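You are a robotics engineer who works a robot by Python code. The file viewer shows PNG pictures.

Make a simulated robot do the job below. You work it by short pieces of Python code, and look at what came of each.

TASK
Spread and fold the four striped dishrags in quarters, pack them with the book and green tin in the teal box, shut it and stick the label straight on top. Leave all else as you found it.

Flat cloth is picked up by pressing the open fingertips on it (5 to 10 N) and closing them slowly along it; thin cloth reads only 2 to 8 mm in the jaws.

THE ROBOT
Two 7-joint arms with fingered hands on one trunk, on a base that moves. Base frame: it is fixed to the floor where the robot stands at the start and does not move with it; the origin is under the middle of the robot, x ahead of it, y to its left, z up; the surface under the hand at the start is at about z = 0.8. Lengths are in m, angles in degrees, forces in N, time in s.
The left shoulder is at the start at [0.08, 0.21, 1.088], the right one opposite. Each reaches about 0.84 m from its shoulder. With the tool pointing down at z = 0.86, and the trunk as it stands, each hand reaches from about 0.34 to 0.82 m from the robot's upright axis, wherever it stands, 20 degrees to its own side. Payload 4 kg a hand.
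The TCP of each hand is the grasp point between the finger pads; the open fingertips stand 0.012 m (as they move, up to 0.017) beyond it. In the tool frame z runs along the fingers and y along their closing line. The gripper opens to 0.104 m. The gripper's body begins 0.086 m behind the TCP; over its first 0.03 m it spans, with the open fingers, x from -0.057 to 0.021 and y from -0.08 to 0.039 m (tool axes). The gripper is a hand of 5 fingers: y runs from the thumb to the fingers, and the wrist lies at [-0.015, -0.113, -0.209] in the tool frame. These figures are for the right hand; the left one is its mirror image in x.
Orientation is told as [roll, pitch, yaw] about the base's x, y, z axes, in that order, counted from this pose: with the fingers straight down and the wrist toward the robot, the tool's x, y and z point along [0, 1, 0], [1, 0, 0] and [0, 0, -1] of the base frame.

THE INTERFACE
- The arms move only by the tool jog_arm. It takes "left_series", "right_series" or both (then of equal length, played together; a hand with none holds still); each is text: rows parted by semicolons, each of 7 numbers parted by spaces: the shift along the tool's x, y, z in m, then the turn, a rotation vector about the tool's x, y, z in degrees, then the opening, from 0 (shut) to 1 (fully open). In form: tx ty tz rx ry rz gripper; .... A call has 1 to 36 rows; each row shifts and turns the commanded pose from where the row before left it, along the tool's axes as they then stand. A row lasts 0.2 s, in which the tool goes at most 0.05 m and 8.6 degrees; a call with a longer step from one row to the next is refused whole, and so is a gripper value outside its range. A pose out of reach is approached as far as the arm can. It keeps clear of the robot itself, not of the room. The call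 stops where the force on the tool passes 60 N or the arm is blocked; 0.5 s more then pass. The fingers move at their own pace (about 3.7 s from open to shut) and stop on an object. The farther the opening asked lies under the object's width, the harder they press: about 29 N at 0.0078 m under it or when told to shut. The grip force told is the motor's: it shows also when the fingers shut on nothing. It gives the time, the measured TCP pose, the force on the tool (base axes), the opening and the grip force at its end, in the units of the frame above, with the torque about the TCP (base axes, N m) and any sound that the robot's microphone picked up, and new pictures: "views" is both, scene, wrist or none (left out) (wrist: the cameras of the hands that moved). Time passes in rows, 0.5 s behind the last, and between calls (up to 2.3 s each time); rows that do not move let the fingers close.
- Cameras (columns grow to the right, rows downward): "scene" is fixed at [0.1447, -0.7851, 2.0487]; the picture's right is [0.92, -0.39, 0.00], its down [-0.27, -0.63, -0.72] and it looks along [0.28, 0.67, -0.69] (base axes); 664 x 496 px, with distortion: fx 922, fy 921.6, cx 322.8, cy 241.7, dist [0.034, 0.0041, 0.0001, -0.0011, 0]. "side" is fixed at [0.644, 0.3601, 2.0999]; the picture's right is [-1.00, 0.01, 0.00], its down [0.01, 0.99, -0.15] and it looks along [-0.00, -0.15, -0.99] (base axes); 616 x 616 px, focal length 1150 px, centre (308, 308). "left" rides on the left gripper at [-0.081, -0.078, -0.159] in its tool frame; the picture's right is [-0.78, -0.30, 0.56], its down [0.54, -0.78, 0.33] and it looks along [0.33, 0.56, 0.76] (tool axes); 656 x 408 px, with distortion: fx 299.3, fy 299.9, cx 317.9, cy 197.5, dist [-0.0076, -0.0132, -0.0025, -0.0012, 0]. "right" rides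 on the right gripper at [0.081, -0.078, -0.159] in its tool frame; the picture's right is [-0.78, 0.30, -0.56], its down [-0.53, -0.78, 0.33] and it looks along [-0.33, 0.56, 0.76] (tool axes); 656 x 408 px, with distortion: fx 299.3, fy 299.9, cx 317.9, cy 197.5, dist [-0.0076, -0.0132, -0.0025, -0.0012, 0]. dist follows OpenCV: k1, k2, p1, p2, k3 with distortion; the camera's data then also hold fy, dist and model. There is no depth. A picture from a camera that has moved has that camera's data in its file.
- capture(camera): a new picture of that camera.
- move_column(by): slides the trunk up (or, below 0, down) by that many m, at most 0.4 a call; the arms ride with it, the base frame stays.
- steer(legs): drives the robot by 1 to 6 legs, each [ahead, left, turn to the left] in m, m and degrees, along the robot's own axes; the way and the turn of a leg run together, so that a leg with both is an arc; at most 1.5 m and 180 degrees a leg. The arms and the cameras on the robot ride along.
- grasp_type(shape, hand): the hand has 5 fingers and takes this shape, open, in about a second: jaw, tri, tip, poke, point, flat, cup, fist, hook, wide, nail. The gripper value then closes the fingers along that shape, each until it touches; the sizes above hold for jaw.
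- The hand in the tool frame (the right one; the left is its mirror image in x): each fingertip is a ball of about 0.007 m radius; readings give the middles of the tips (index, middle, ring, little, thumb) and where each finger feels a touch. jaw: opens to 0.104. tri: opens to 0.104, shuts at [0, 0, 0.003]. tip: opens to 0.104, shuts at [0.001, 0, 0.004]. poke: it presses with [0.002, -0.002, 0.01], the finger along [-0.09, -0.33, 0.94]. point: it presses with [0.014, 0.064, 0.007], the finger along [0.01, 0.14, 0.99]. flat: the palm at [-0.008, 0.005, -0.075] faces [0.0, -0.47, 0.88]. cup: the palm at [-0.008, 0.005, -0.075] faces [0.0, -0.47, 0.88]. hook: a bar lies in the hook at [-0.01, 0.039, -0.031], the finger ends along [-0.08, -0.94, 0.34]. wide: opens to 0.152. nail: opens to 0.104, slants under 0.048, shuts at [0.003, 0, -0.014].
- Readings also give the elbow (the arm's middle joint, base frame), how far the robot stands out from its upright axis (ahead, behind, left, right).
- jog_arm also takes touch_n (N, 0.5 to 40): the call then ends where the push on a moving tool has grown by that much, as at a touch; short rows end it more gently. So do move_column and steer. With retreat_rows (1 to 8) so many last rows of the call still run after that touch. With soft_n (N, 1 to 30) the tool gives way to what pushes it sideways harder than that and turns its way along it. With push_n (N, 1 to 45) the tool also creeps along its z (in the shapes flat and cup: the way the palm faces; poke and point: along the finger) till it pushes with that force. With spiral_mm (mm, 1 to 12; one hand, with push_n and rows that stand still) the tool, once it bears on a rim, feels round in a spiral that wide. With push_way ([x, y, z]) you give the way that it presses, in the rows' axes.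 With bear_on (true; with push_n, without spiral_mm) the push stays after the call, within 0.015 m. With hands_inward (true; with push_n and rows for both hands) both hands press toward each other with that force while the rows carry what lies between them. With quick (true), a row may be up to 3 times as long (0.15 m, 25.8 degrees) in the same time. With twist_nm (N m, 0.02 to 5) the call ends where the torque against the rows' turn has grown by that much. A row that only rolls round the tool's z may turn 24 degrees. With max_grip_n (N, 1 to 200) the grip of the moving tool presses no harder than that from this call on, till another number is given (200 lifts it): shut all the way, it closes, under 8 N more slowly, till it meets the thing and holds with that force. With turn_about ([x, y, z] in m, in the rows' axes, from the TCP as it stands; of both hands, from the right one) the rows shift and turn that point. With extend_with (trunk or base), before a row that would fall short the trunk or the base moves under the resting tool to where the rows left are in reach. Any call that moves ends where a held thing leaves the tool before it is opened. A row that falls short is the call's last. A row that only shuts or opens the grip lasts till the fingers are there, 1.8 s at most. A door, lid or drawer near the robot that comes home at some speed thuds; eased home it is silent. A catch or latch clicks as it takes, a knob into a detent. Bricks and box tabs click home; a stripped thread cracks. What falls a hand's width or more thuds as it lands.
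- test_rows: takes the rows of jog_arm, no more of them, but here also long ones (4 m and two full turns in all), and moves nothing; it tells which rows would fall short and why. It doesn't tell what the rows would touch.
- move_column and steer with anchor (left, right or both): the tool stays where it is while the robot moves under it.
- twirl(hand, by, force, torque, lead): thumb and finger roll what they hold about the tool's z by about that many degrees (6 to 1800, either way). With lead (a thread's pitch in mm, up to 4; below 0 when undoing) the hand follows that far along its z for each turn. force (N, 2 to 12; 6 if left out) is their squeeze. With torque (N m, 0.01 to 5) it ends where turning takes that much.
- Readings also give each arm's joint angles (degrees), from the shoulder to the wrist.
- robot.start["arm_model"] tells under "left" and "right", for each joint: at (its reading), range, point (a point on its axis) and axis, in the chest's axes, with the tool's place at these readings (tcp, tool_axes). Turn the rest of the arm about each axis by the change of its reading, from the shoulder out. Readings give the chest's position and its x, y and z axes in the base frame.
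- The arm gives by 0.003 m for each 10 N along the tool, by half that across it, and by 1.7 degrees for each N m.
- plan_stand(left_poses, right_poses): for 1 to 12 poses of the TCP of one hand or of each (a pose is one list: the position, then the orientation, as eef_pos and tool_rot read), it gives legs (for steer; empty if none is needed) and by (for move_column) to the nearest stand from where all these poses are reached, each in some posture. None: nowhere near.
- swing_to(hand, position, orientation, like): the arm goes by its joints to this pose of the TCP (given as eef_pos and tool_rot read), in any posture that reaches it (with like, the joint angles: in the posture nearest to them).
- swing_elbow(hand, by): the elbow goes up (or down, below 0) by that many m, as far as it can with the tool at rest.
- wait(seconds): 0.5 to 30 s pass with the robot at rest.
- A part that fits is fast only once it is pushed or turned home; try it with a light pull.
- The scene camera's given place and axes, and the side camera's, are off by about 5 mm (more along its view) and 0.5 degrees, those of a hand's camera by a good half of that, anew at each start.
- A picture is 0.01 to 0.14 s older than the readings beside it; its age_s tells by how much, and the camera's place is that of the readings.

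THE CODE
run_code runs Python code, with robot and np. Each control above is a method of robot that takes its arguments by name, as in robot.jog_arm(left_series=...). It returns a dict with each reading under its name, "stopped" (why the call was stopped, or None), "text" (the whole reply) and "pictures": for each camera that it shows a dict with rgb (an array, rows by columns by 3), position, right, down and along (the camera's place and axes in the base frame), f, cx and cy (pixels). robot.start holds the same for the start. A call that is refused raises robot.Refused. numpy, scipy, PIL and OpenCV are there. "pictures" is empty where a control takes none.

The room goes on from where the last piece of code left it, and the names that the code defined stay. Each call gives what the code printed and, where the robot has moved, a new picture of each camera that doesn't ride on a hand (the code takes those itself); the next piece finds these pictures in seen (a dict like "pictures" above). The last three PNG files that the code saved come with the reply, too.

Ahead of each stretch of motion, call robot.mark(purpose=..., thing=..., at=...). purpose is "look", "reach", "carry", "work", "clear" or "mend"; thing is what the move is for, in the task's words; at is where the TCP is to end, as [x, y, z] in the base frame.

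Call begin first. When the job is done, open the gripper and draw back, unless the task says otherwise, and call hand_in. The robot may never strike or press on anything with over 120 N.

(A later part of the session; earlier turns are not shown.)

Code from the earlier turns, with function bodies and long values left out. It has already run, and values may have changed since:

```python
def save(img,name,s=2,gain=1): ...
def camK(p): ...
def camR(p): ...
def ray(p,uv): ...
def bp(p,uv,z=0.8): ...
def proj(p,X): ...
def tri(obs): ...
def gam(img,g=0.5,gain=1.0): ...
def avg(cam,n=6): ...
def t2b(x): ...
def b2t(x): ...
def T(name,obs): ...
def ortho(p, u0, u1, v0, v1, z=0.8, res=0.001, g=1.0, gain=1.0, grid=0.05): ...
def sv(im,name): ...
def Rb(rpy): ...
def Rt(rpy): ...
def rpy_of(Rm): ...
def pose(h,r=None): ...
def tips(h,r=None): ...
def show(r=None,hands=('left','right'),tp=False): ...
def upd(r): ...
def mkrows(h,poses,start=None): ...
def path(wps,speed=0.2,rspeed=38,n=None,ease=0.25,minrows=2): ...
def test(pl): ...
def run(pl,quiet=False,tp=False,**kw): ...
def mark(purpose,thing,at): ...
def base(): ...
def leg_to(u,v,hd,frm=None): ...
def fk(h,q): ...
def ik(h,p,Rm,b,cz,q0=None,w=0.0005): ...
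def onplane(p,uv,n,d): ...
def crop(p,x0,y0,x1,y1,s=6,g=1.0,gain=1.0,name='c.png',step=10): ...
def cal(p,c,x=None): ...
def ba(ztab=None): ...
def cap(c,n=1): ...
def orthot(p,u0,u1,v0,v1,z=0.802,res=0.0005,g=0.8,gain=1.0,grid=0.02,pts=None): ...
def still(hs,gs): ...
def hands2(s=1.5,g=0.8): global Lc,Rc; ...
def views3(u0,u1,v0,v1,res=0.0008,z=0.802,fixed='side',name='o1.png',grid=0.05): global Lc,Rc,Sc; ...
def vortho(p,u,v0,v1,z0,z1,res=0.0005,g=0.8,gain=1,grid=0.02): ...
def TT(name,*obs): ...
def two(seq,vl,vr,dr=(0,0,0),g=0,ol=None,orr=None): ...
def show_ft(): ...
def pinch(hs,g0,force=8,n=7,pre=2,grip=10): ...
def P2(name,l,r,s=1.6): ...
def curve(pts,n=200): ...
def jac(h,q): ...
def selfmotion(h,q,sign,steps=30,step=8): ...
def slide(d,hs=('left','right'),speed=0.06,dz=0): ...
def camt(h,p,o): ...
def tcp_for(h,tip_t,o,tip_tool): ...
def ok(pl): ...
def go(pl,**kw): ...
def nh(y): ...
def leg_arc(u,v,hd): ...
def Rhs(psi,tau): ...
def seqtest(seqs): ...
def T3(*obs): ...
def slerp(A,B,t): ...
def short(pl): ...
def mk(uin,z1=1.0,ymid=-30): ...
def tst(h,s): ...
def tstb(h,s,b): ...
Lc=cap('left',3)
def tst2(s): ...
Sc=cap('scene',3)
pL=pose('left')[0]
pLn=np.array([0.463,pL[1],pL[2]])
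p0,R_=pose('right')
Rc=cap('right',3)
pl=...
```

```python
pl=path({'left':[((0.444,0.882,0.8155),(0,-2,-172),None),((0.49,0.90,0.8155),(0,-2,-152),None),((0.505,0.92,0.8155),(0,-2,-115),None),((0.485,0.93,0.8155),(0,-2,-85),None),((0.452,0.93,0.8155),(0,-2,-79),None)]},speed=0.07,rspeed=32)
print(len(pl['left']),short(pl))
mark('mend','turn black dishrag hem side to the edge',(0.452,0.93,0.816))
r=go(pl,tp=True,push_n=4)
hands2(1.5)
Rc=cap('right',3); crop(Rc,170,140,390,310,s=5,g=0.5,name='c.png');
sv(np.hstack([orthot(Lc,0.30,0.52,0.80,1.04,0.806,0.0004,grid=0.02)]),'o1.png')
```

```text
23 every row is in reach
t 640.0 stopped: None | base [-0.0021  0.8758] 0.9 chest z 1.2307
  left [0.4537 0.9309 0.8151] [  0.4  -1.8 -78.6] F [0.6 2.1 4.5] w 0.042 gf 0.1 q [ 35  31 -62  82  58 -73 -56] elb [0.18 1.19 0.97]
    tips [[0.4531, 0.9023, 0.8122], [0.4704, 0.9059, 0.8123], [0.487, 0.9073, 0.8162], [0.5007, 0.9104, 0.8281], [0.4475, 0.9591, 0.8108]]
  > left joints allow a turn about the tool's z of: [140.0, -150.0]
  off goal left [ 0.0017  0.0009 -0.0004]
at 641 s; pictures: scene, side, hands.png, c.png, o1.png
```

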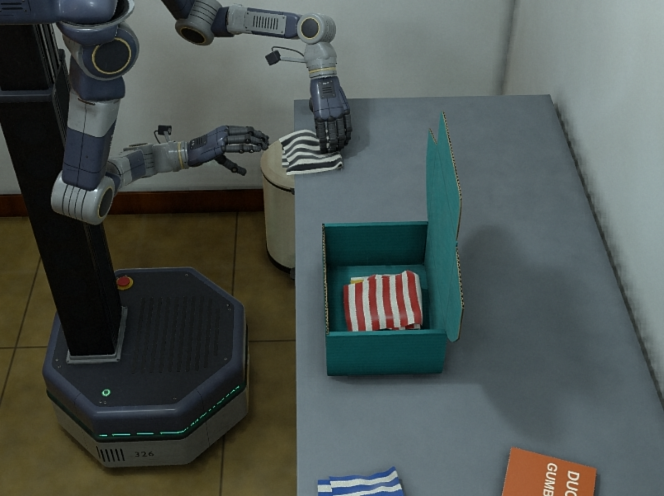

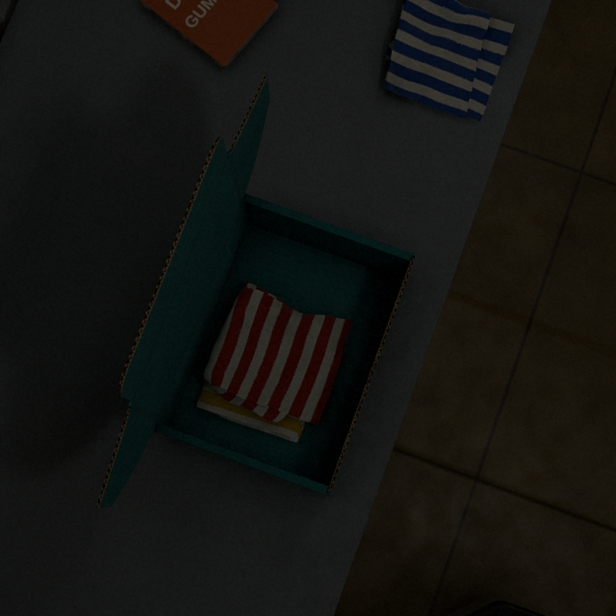

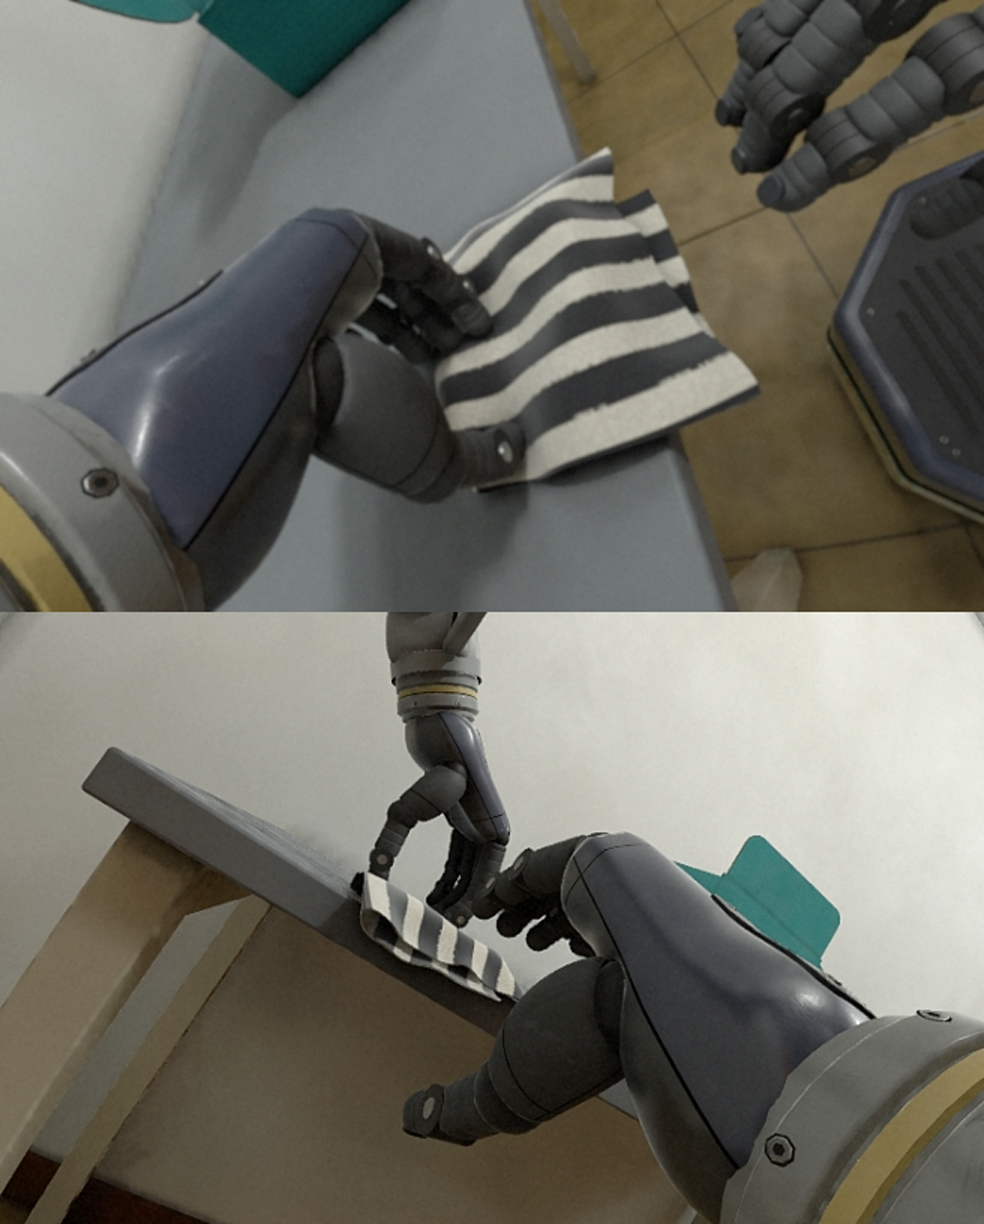

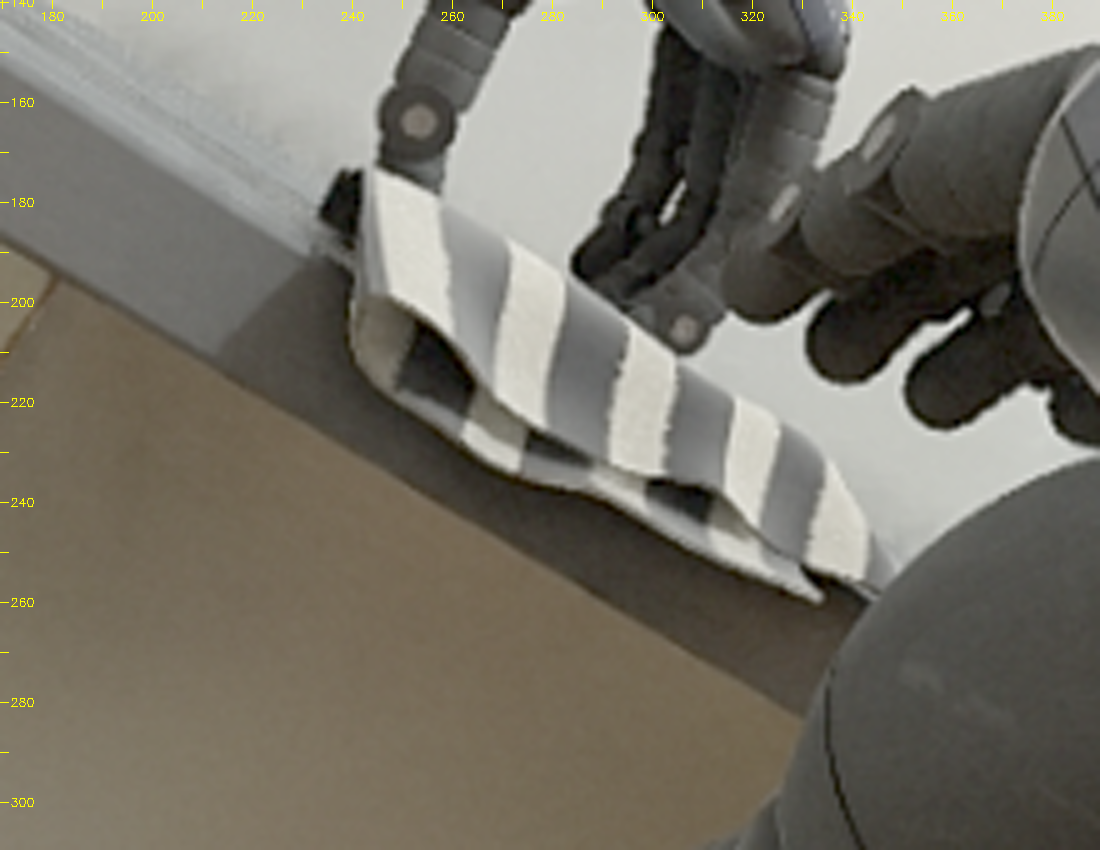

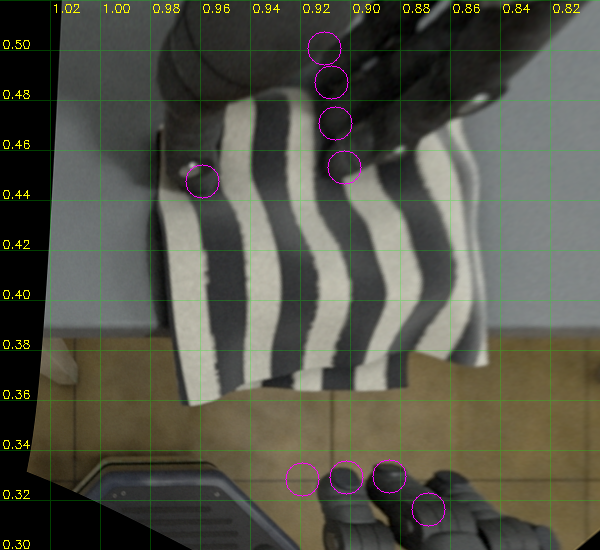

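```python
pL=pose('left')[0]; pLn=np.array([0.439,pL[1],pL[2]])
pl=path({'left':[(pLn,None,None)],'right':[((0.295,0.912,0.765),(0,-62,4),0.8)]},speed=0.05)
mark('mend','black dishrag, hems at the edge',(0.295,0.912,0.765))
r=go(pl,tp=True)
hands2(1.5)
Rc=cap('right',4); crop(Rc,170,90,420,280,s=5,g=0.45,name='c.png');
Sc=cap('scene',3); crop(Sc,255,105,355,190,s=10,g=0.7,name='c2.png');
```

```text
t 642.2 stopped: None | base [-0.0021  0.8758] 0.9 chest z 1.2307
  left [0.4377 0.9305 0.8148] [  0.2  -1.8 -78.9] F [-0.2  1.8  3.7] w 0.03 gf 0.8 q [ 38  28 -64  86  56 -75 -56] elb [0.16 1.19 0.96]
    tips [[0.436, 0.9076, 0.8117], [0.4535, 0.9093, 0.8112], [0.4685, 0.9177, 0.8157], [0.4839, 0.9201, 0.8277], [0.4334, 0.9516, 0.8114]]
  right [0.2955 0.9124 0.7656] [ -0.  -62.2   4.1] F [-0.1 -0.4 -2.2] w 0.0843 gf 0.1 q [ -26   -7  -57   55 -108  -91  129] elb [0.05 0.63 0.93]
    tips [[0.3208, 0.9209, 0.8055], [0.3215, 0.9035, 0.8061], [0.3217, 0.8863, 0.8084], [0.3083, 0.8705, 0.8158], [0.2752, 0.9111, 0.7211]]
  > left joints allow a turn about the tool's z of: [140.0, -150.0]
  > right joints allow a turn about the tool's z of: [50.0, -120.0]
at 642 s; pictures: scene, side, hands.png, c.png, c2.png
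```

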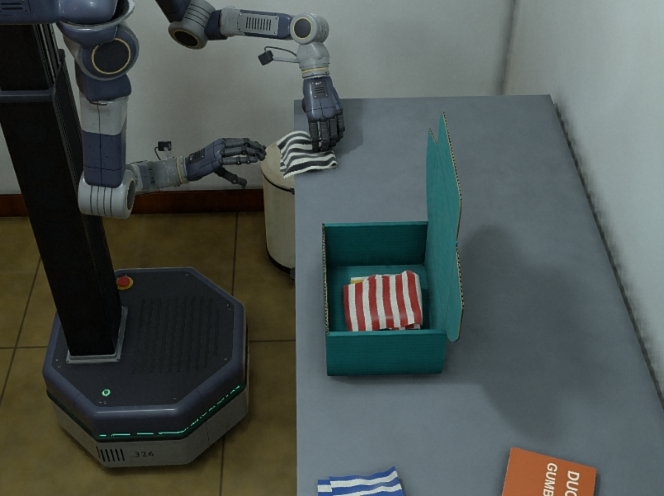

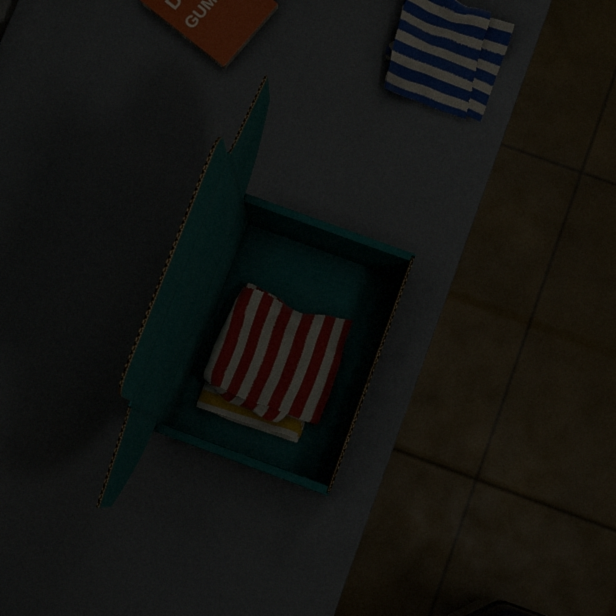

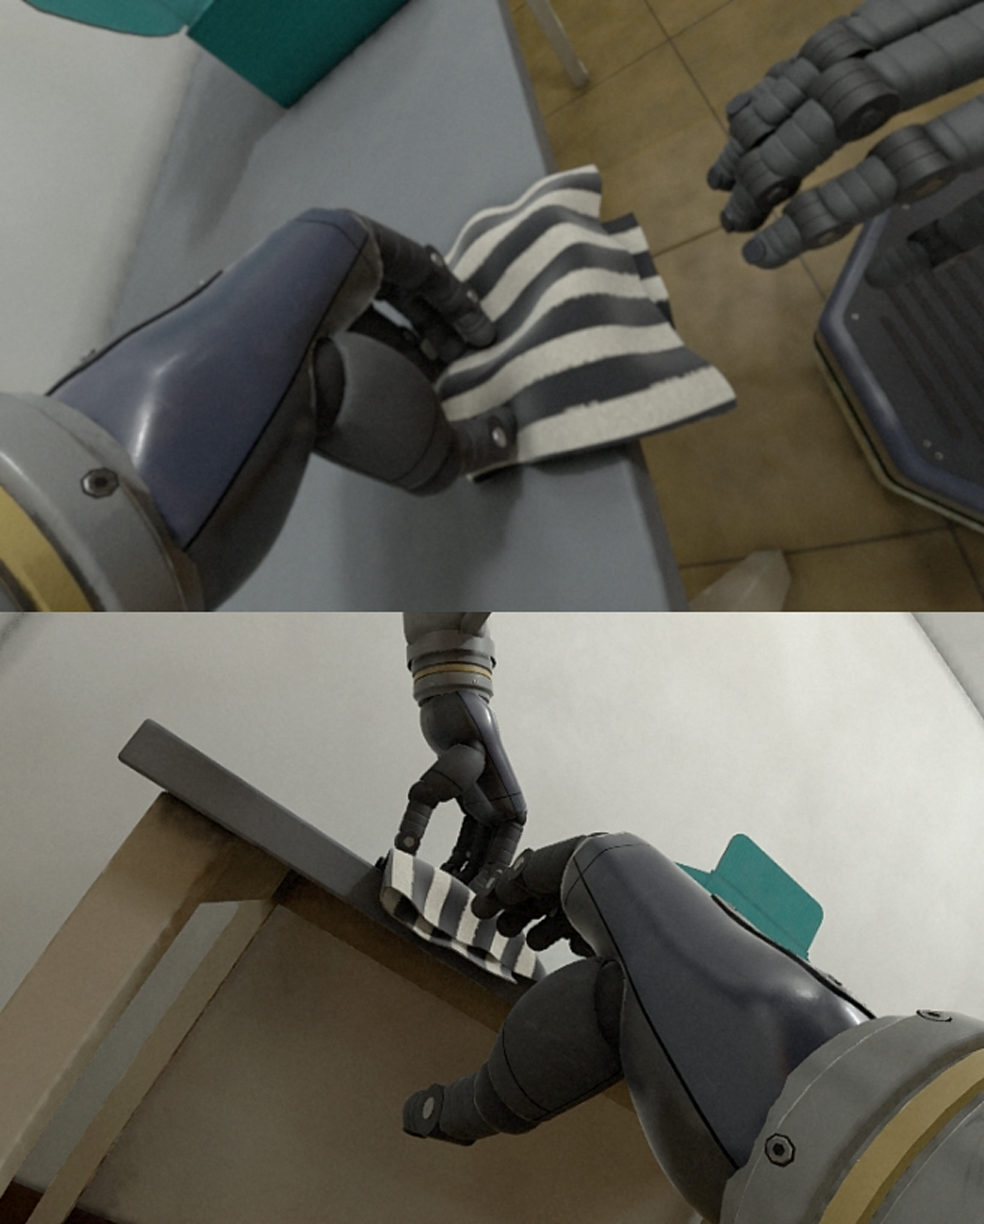

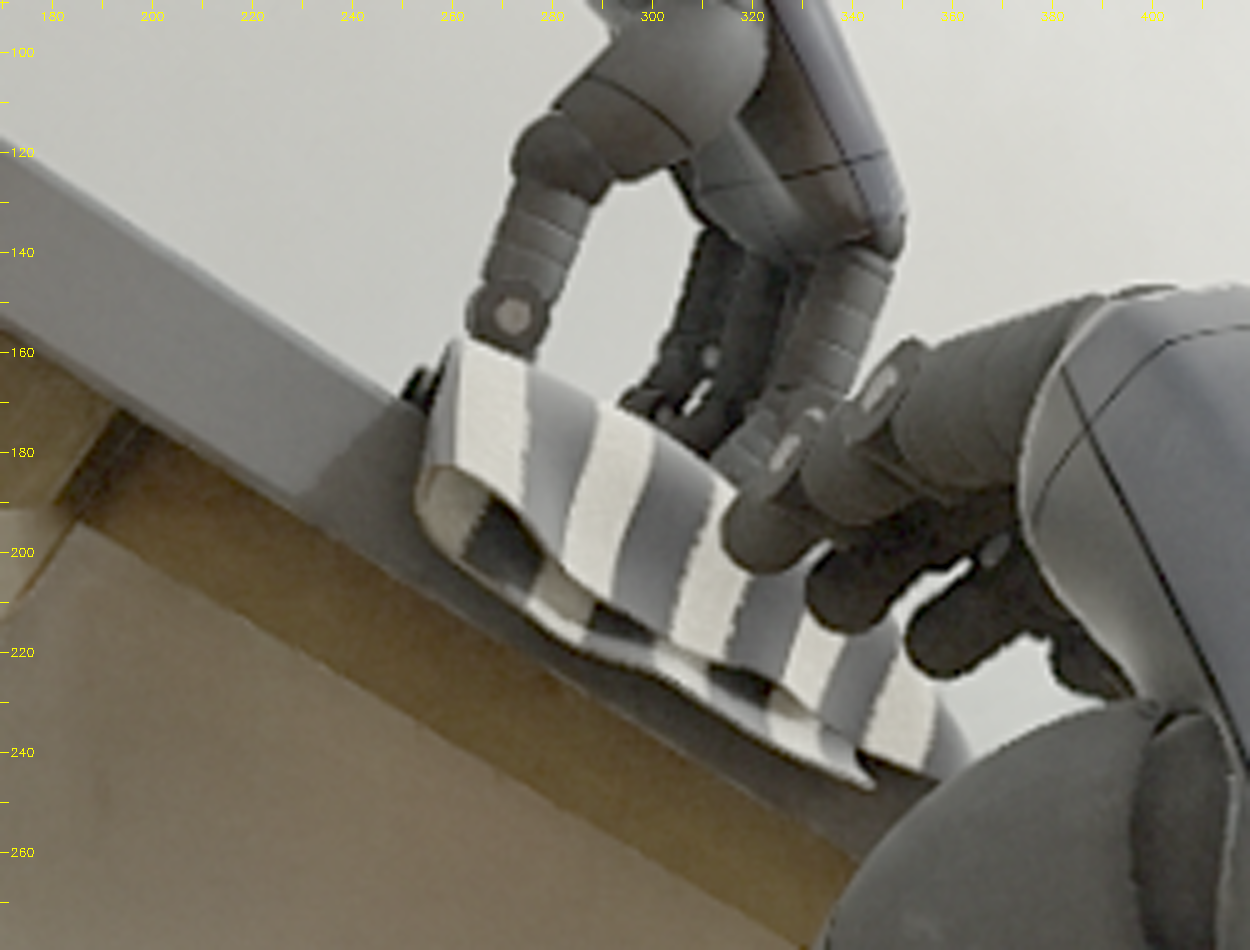

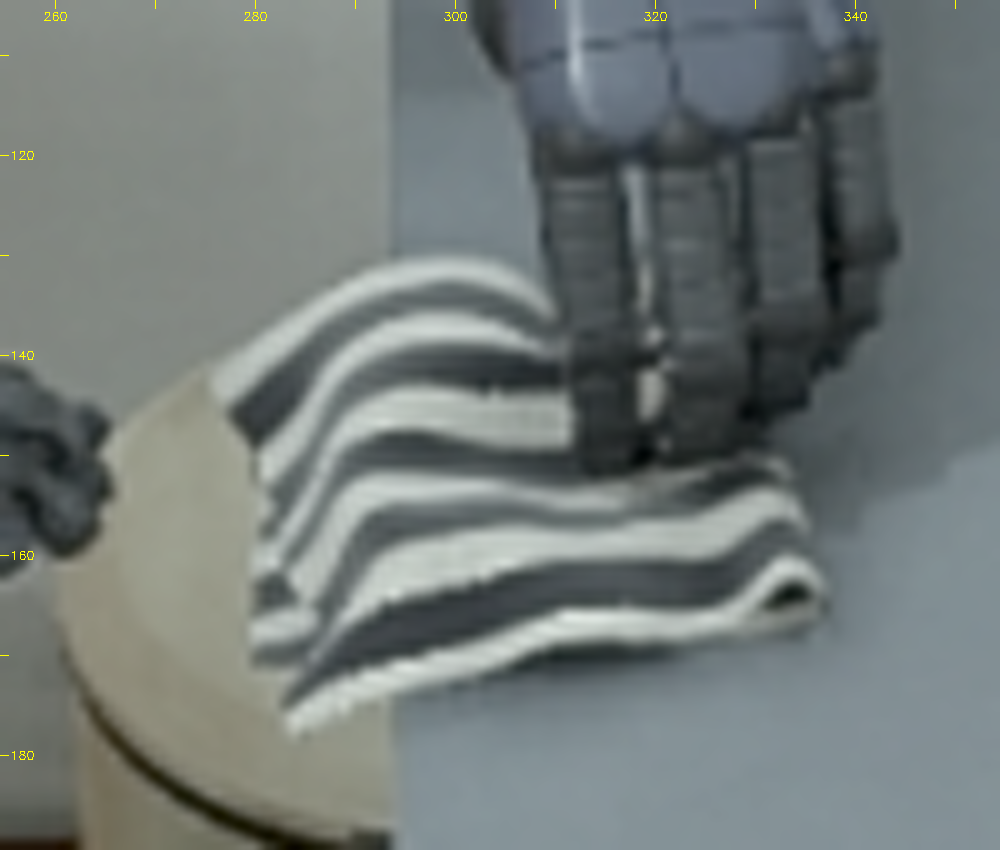

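```python
o=(0,-74,4)
pl=path({'right':[((0.33,0.912,0.795),(0,-70,4),0.85),((0.372,0.912,0.812),o,0.8),((0.388,0.912,0.811),o,0.7),((0.381,0.912,0.813),o,0.35),((0.375,0.912,0.817),o,0.15)]},speed=0.05)
for g in (0.07,0.0,0.0): pl['right'].append((pl['right'][-1][0],pl['right'][-1][1],g))
print(len(pl['right']),short(pl),[round(x[2],2) for x in pl['right']])
for p,R,g in pl['right'][::2]:
    y=0.008+0.052*g; print(np.round(p+R@[0,-y,0.002],3),np.round(p+R@[0,y,0.003],3))
print(tst('right',[(p,R) for p,R,g in pl['right']][2::3]+[((0.40,0.91,0.93),(0,-55,15)),((0.44,0.91,1.05),(0,-35,50)),((0.47,0.91,1.10),(0,-10,85))]))
```

```text
20 every row is in reach [0.8, 0.81, 0.81, 0.82, 0.83, 0.84, 0.85, 0.84, 0.83, 0.82, 0.81, 0.8, 0.74, 0.63, 0.34, 0.21, 0.15, 0.07, 0.0, 0.0]
[0.276 0.911 0.722] [0.322 0.914 0.81 ]
[0.285 0.911 0.729] [0.329 0.914 0.82 ]
[0.3   0.911 0.738] [0.34  0.914 0.833]
[0.316 0.911 0.746] [0.352 0.913 0.844]
[0.334 0.911 0.756] [0.366 0.913 0.853]
[0.352 0.911 0.762] [0.381 0.913 0.858]
[0.372 0.911 0.766] [0.399 0.913 0.855]
[0.375 0.912 0.788] [0.39  0.913 0.837]
[0.373 0.912 0.801] [0.382 0.913 0.831]
[0.375 0.912 0.809] [0.38  0.912 0.824]
every row is in reach
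at 642 s; pictures: scene, side
```

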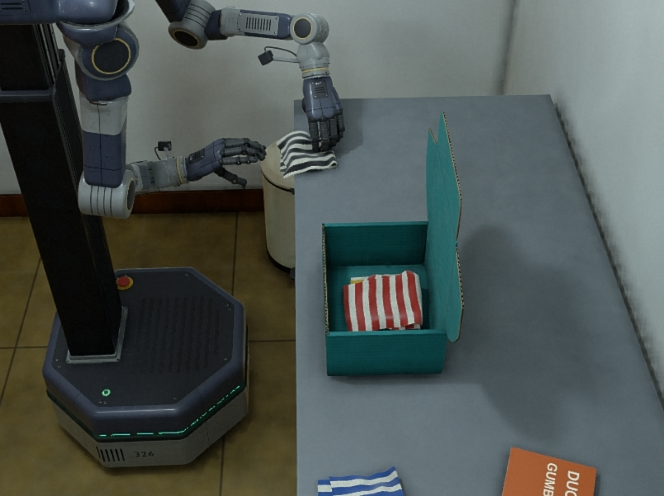

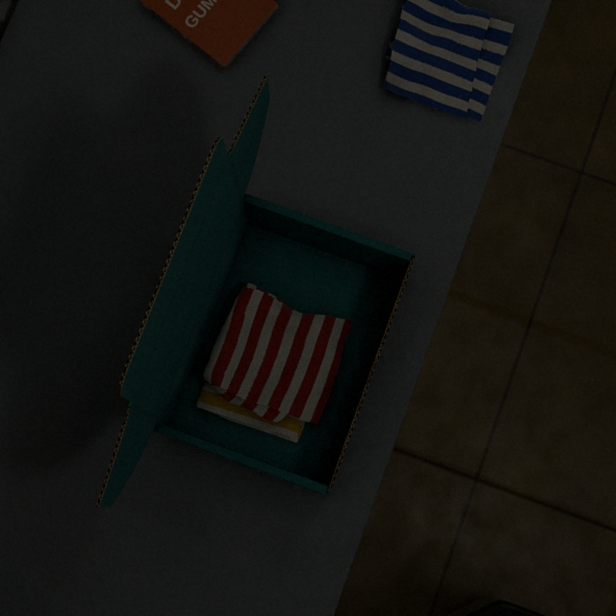

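```python
pl=path({'right':[((0.33,0.912,0.795),(0,-70,4),0.85),((0.372,0.912,0.812),o,0.8),((0.391,0.912,0.811),o,0.7),((0.386,0.912,0.812),o,0.45),((0.382,0.912,0.815),o,0.25)]},speed=0.05)
pe=pl['right'][-1]
for g,du,dz in ((0.16,-0.001,0.002),(0.08,-0.002,0.003),(0.0,-0.002,0.003),(0.0,-0.002,0.003)): pl['right'].append((pe[0]+[du,0,dz],pe[1],g))
mark('mend','black dishrag, top hems',(0.380,0.912,0.818))
r=go(pl,tp=True,max_grip_n=12)
hands2(1.5); print(r['right_fingertips'])
Rc=cap('right',4); crop(Rc,200,150,420,350,s=5,g=0.45,name='c.png');
```

```text
t 648.5 stopped: None | base [-0.0021  0.8758] 0.9 chest z 1.2307
  right [0.3804 0.911  0.817 ] [ -0.2 -73.7   3.9] F [-0.2  0.5 -3.7] w 0.0 gf 12.0 q [ -22   -3  -45   55 -123  -85  133] elb [0.06 0.64 0.93]
    tips [[0.3858, 0.9181, 0.8207], [0.3875, 0.9005, 0.8201], [0.3832, 0.8844, 0.8166], [0.3719, 0.8684, 0.8224], [0.3811, 0.9111, 0.8063]]
  > left_mean force: [-0.01, 2.38, 3.58]
  > right_mean force: [-0.08, 0.65, -3.62]
  > right joints allow a turn about the tool's z of: [50.0, -110.0]
[[0.0067, 0.0052, 0.0046], [-0.0109, 0.0048, 0.0053], [-0.0267, -0.0001, 0.0012], [-0.042, 0.002, -0.0123], [0.0001, -0.0101, 0.0037]]
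at 649 s; pictures: scene, side, hands.png, c.png
```

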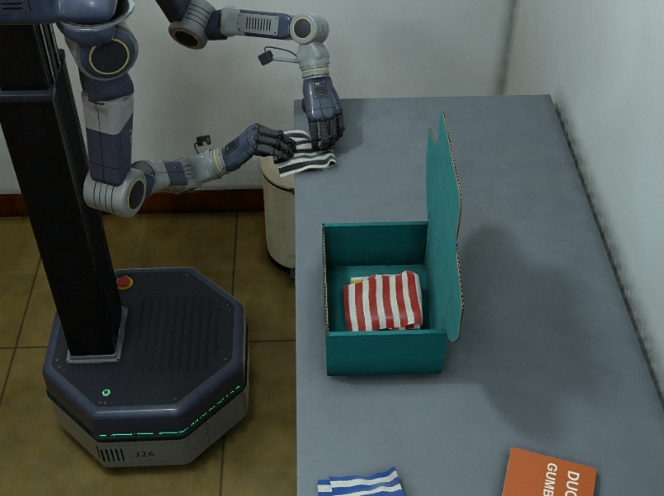

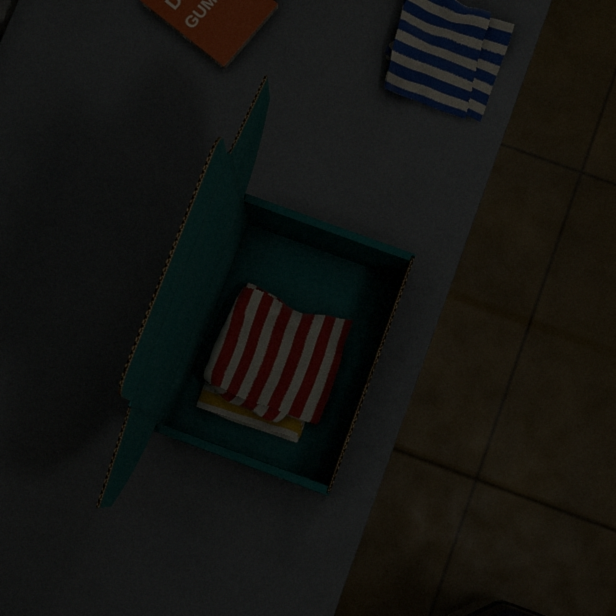

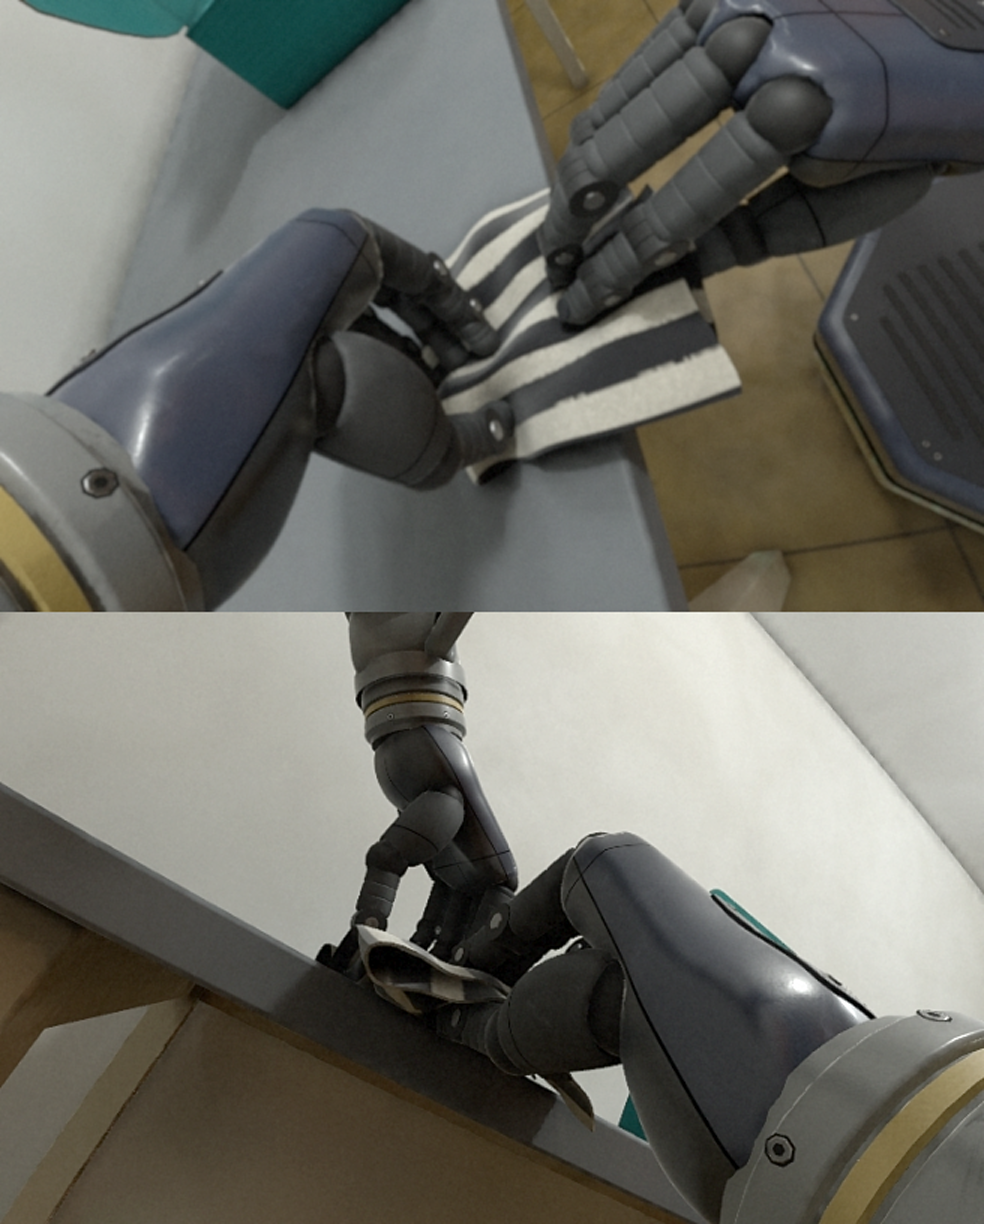

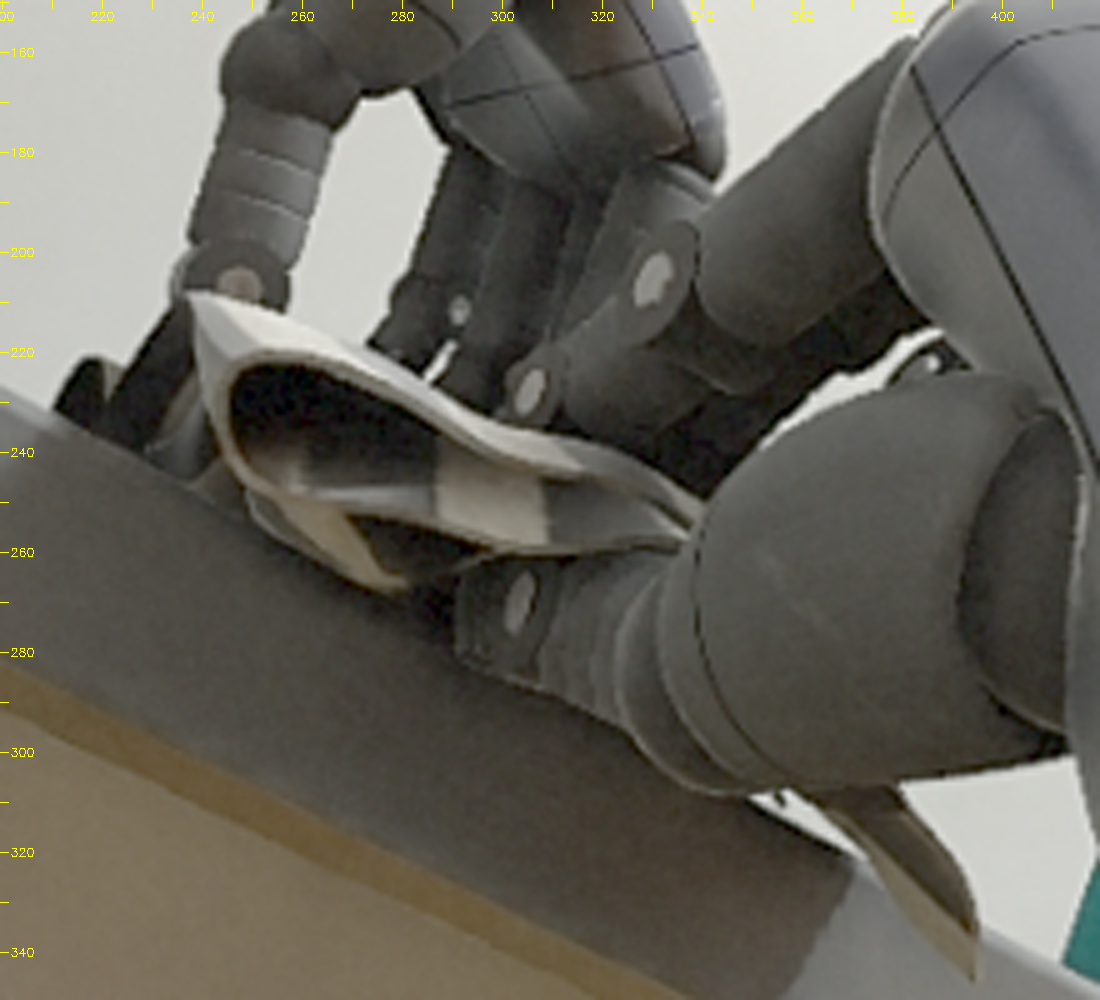

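```python
pl=path({'left':[((0.455,0.945,0.85),None,0.35),((0.51,1.04,0.90),(0,-2,-76),0.4),((0.50,1.13,0.95),(0,-3,-72),0.4),((0.48,1.17,0.97),(0,-10,-70),0.4)],
         'right':[((0.379,0.911,0.821),None,None),((0.405,0.91,0.92),(0,-56,10),None),((0.445,0.91,1.04),(0,-36,35),None),((0.48,0.91,1.09),(0,-12,85),None)]},speed=0.15,rspeed=32)
print(len(pl['left']),short(pl))
mark('mend','black dishrag, lift open',(0.48,0.91,1.09))
r=go(pl,tp=True)
hands2(1.5)
Sc=cap('scene',3); crop(Sc,270,20,430,170,s=6,g=0.7,name='c2.png');
```

```text
26 every row is in reach
t 655.0 stopped: None | base [-0.0021  0.8758] 0.9 chest z 1.23
  left [0.4802 1.1713 0.9689] [ -0.2 -10.3 -69.9] F [-0.9  0.6  0.6] w 0.0414 gf 0.1 q [ 57  48 -44  79  82 -99 -66] elb [0.18 1.28 1.02]
    tips [[0.484, 1.1419, 0.9697], [0.4998, 1.1484, 0.9697], [0.516, 1.1553, 0.9731], [0.5303, 1.1599, 0.9863], [0.4717, 1.1983, 0.9611]]
  right [0.4781 0.9103 1.0914] [ -0.1 -12.3  85.3] F [ 0.1  0.4 -1. ] w 0.0 gf 12.3 q [   2   54  -19   87   64 -102  -36] elb [0.31 0.66 1.04]
    tips [[0.4707, 0.9167, 1.0877], [0.4895, 0.9152, 1.0873], [0.5051, 0.9087, 1.0917], [0.5199, 0.9061, 1.1039], [0.4773, 0.9012, 1.0856]]
  > left joints allow a turn about the tool's z of: [120.0, -130.0]
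  > right joints allow a turn about the tool's z of: [90.0, -130.0]
  off goal right [-0.0019  0.0003  0.0014]
at 655 s; pictures: scene, side, hands.png, c2.png
```

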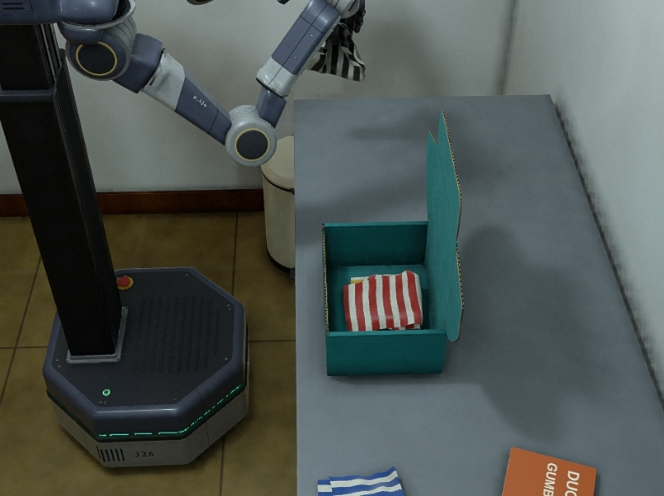

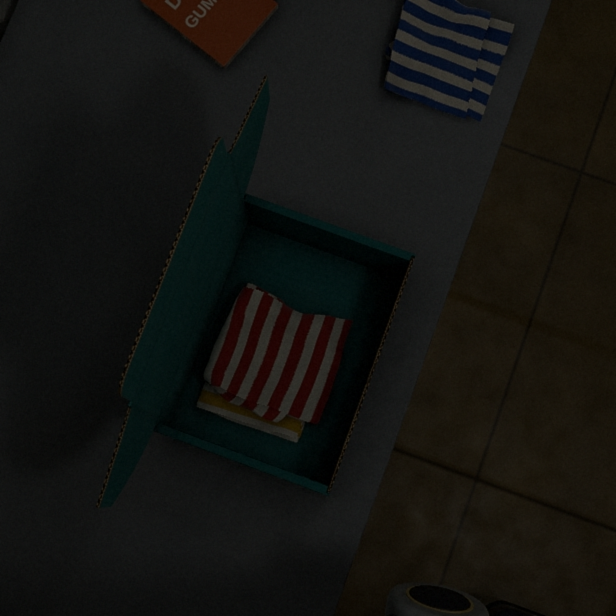

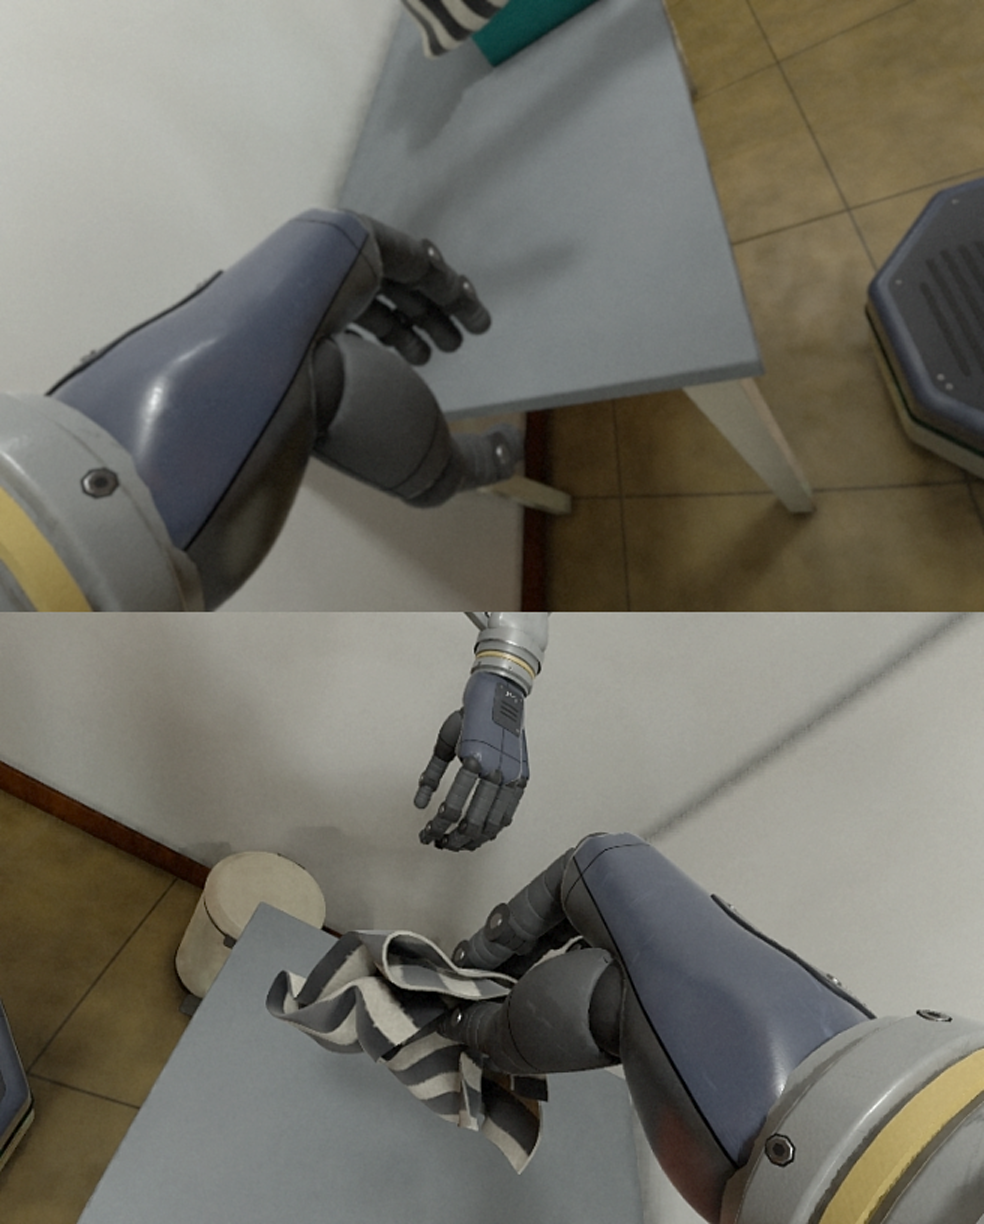

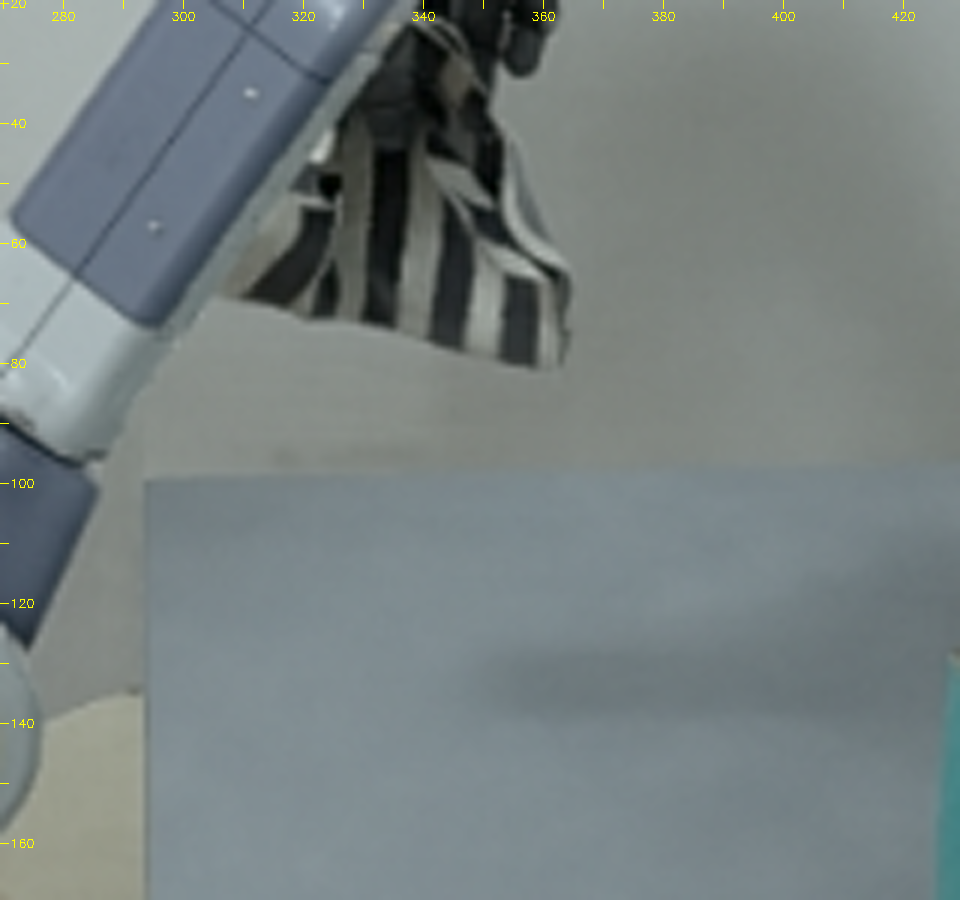

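```python
Rc=cap('right',5); crop(Rc,165,195,385,385,s=6,g=0.55,name='c.png');
Sc=cap('scene',5); crop(Sc,295,10,380,95,s=11,g=0.55,name='c2.png');
```

```text
at 655 s; pictures: c.png, c2.png
```

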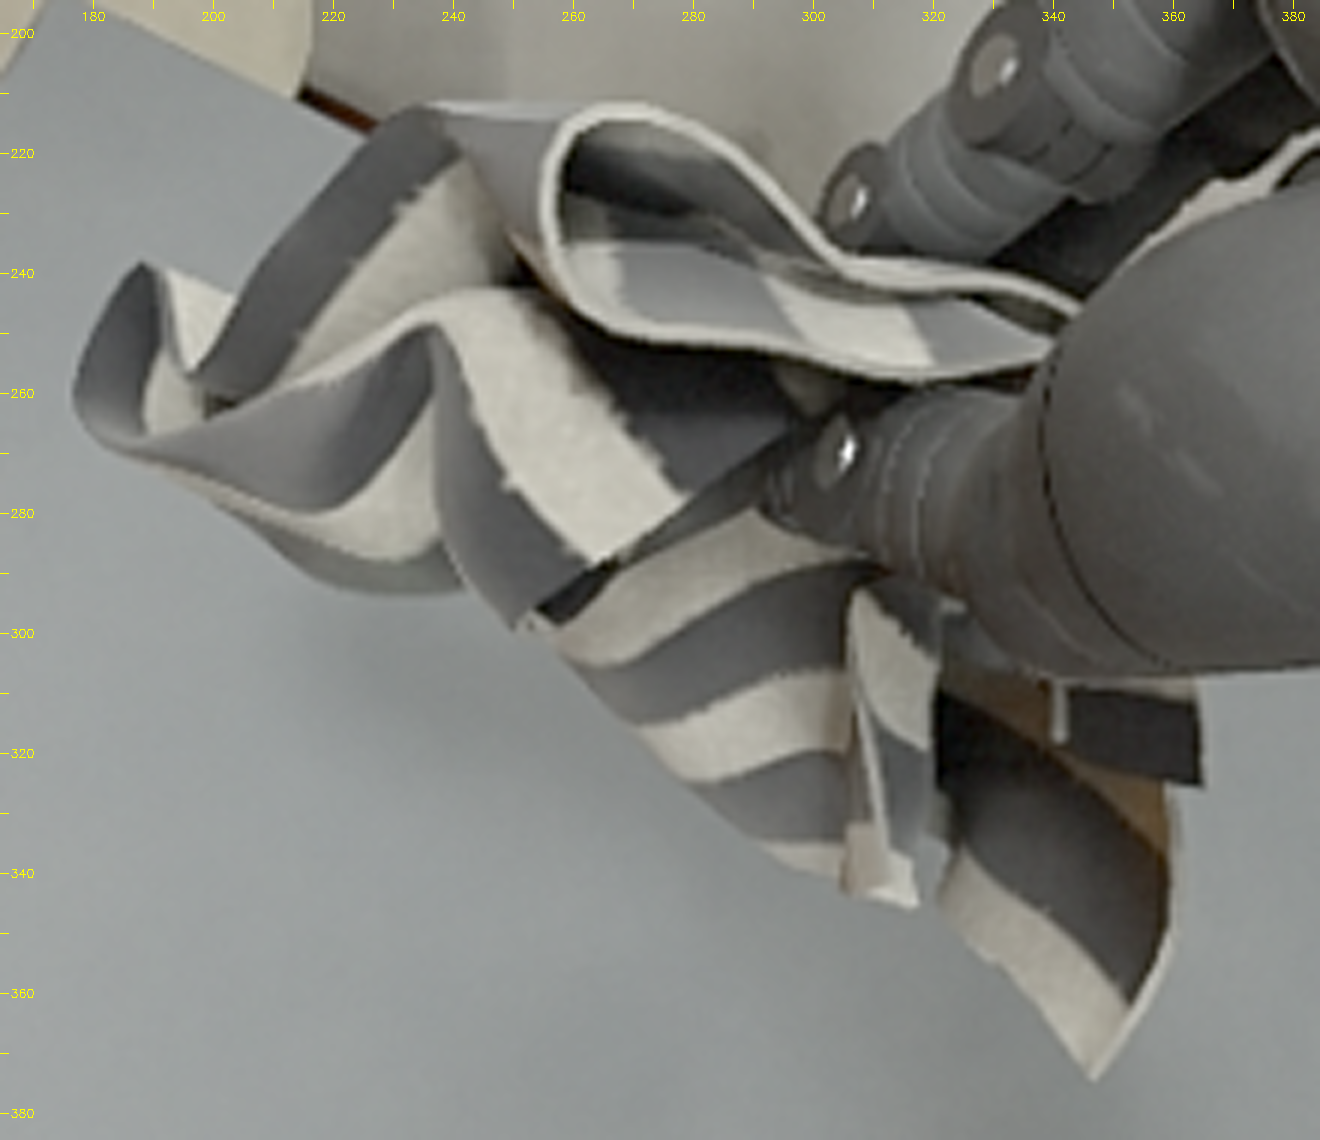

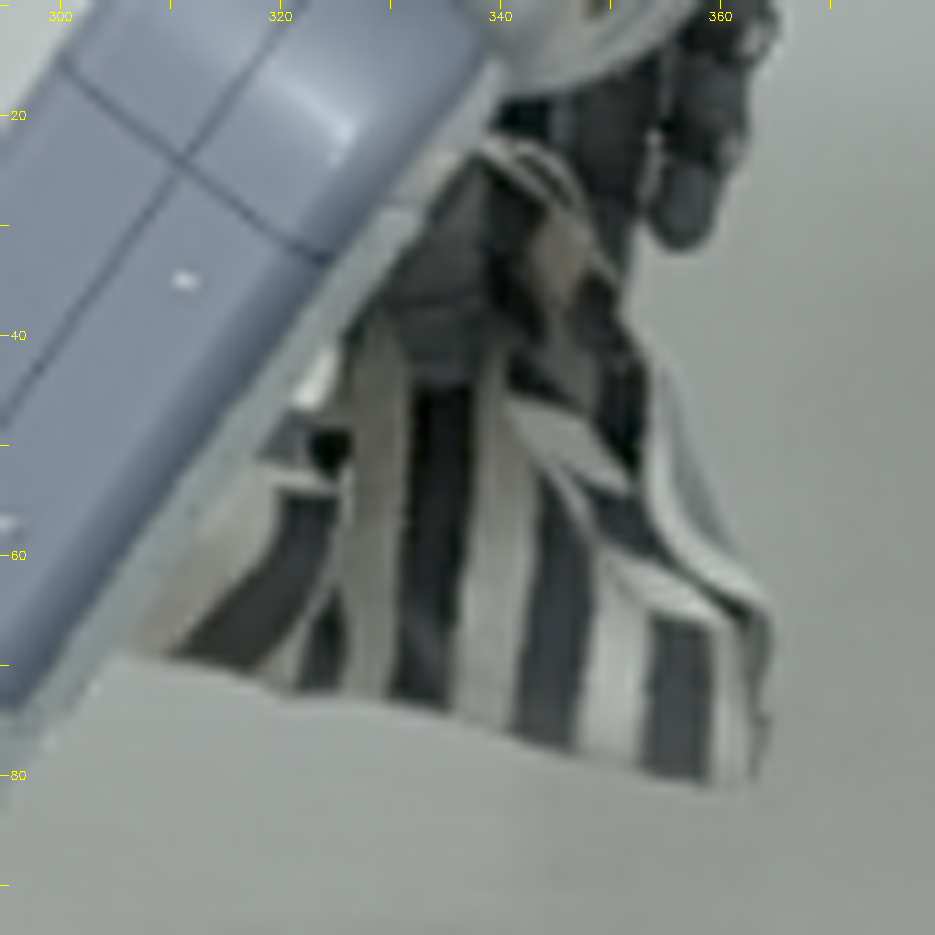

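```python
pl=path({'right':[((0.55,0.90,1.0),(0,-8,45),None),((0.585,0.885,0.905),(0,-6,8),None),((0.55,0.88,0.855),(0,-10,3),None),((0.505,0.88,0.824),(0,-20,3),None)]},speed=0.17)
pe=pl['right'][-1]
mark('mend','black dishrag, spread anew',(0.505,0.88,0.824))
r=go(pl,tp=True)
p0,R_=pose('right')
pl=path({'right':[((0.485,0.878,0.832),(0,-18,5),0.33),((0.478,0.86,0.86),(0,-6,25),0.33),((0.495,0.84,0.865),(0,-2,42),0.35)]},speed=0.1)
pl['right']=[(p0,R_,0.17),(p0,R_,0.3)]+[(a,b,max(g,0.33)) for a,b,g in pl['right']]
r=go(pl,tp=True)
views3(0.43,0.67,0.76,1.0,res=0.0004,z=0.808,fixed='scene',grid=0.02)
hands2(1.5)
```

```text
t 659.7 stopped: None | base [-0.0021  0.8758] 0.9 chest z 1.23
  right [0.5058 0.8786 0.8246] [ -0.4 -20.1   3. ] F [-0.4 -0.1  0.3] w 0.0 gf 11.9 q [ -9   7 -30  90 -36 -53  49] elb [0.1  0.66 0.93]
    tips [[0.5117, 0.8867, 0.8217], [0.5134, 0.8681, 0.8219], [0.5078, 0.8516, 0.8251], [0.5056, 0.8366, 0.8371], [0.4978, 0.8767, 0.8176]]
  > right joints allow a turn about the tool's z of: [140.0, -230.0]
t 663.4 stopped: None | base [-0.0021  0.8758] 0.9 chest z 1.23
  right [0.4949 0.8405 0.8639] [ 0.2 -2.2 42.1] F [-0.6 -0.4 -0.2] w 0.0361 gf 0.1 q [  6  18 -23  95  22 -75 -22] elb [0.16 0.65 0.94]
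    tips [[0.5091, 0.8617, 0.8609], [0.5207, 0.8497, 0.8603], [0.533, 0.8377, 0.8646], [0.5433, 0.8268, 0.8767], [0.4768, 0.8233, 0.8605]]
  > right joints allow a turn about the tool's z of: [200.0, -170.0]
at 663 s; pictures: scene, side, o1.png, hands.png
```

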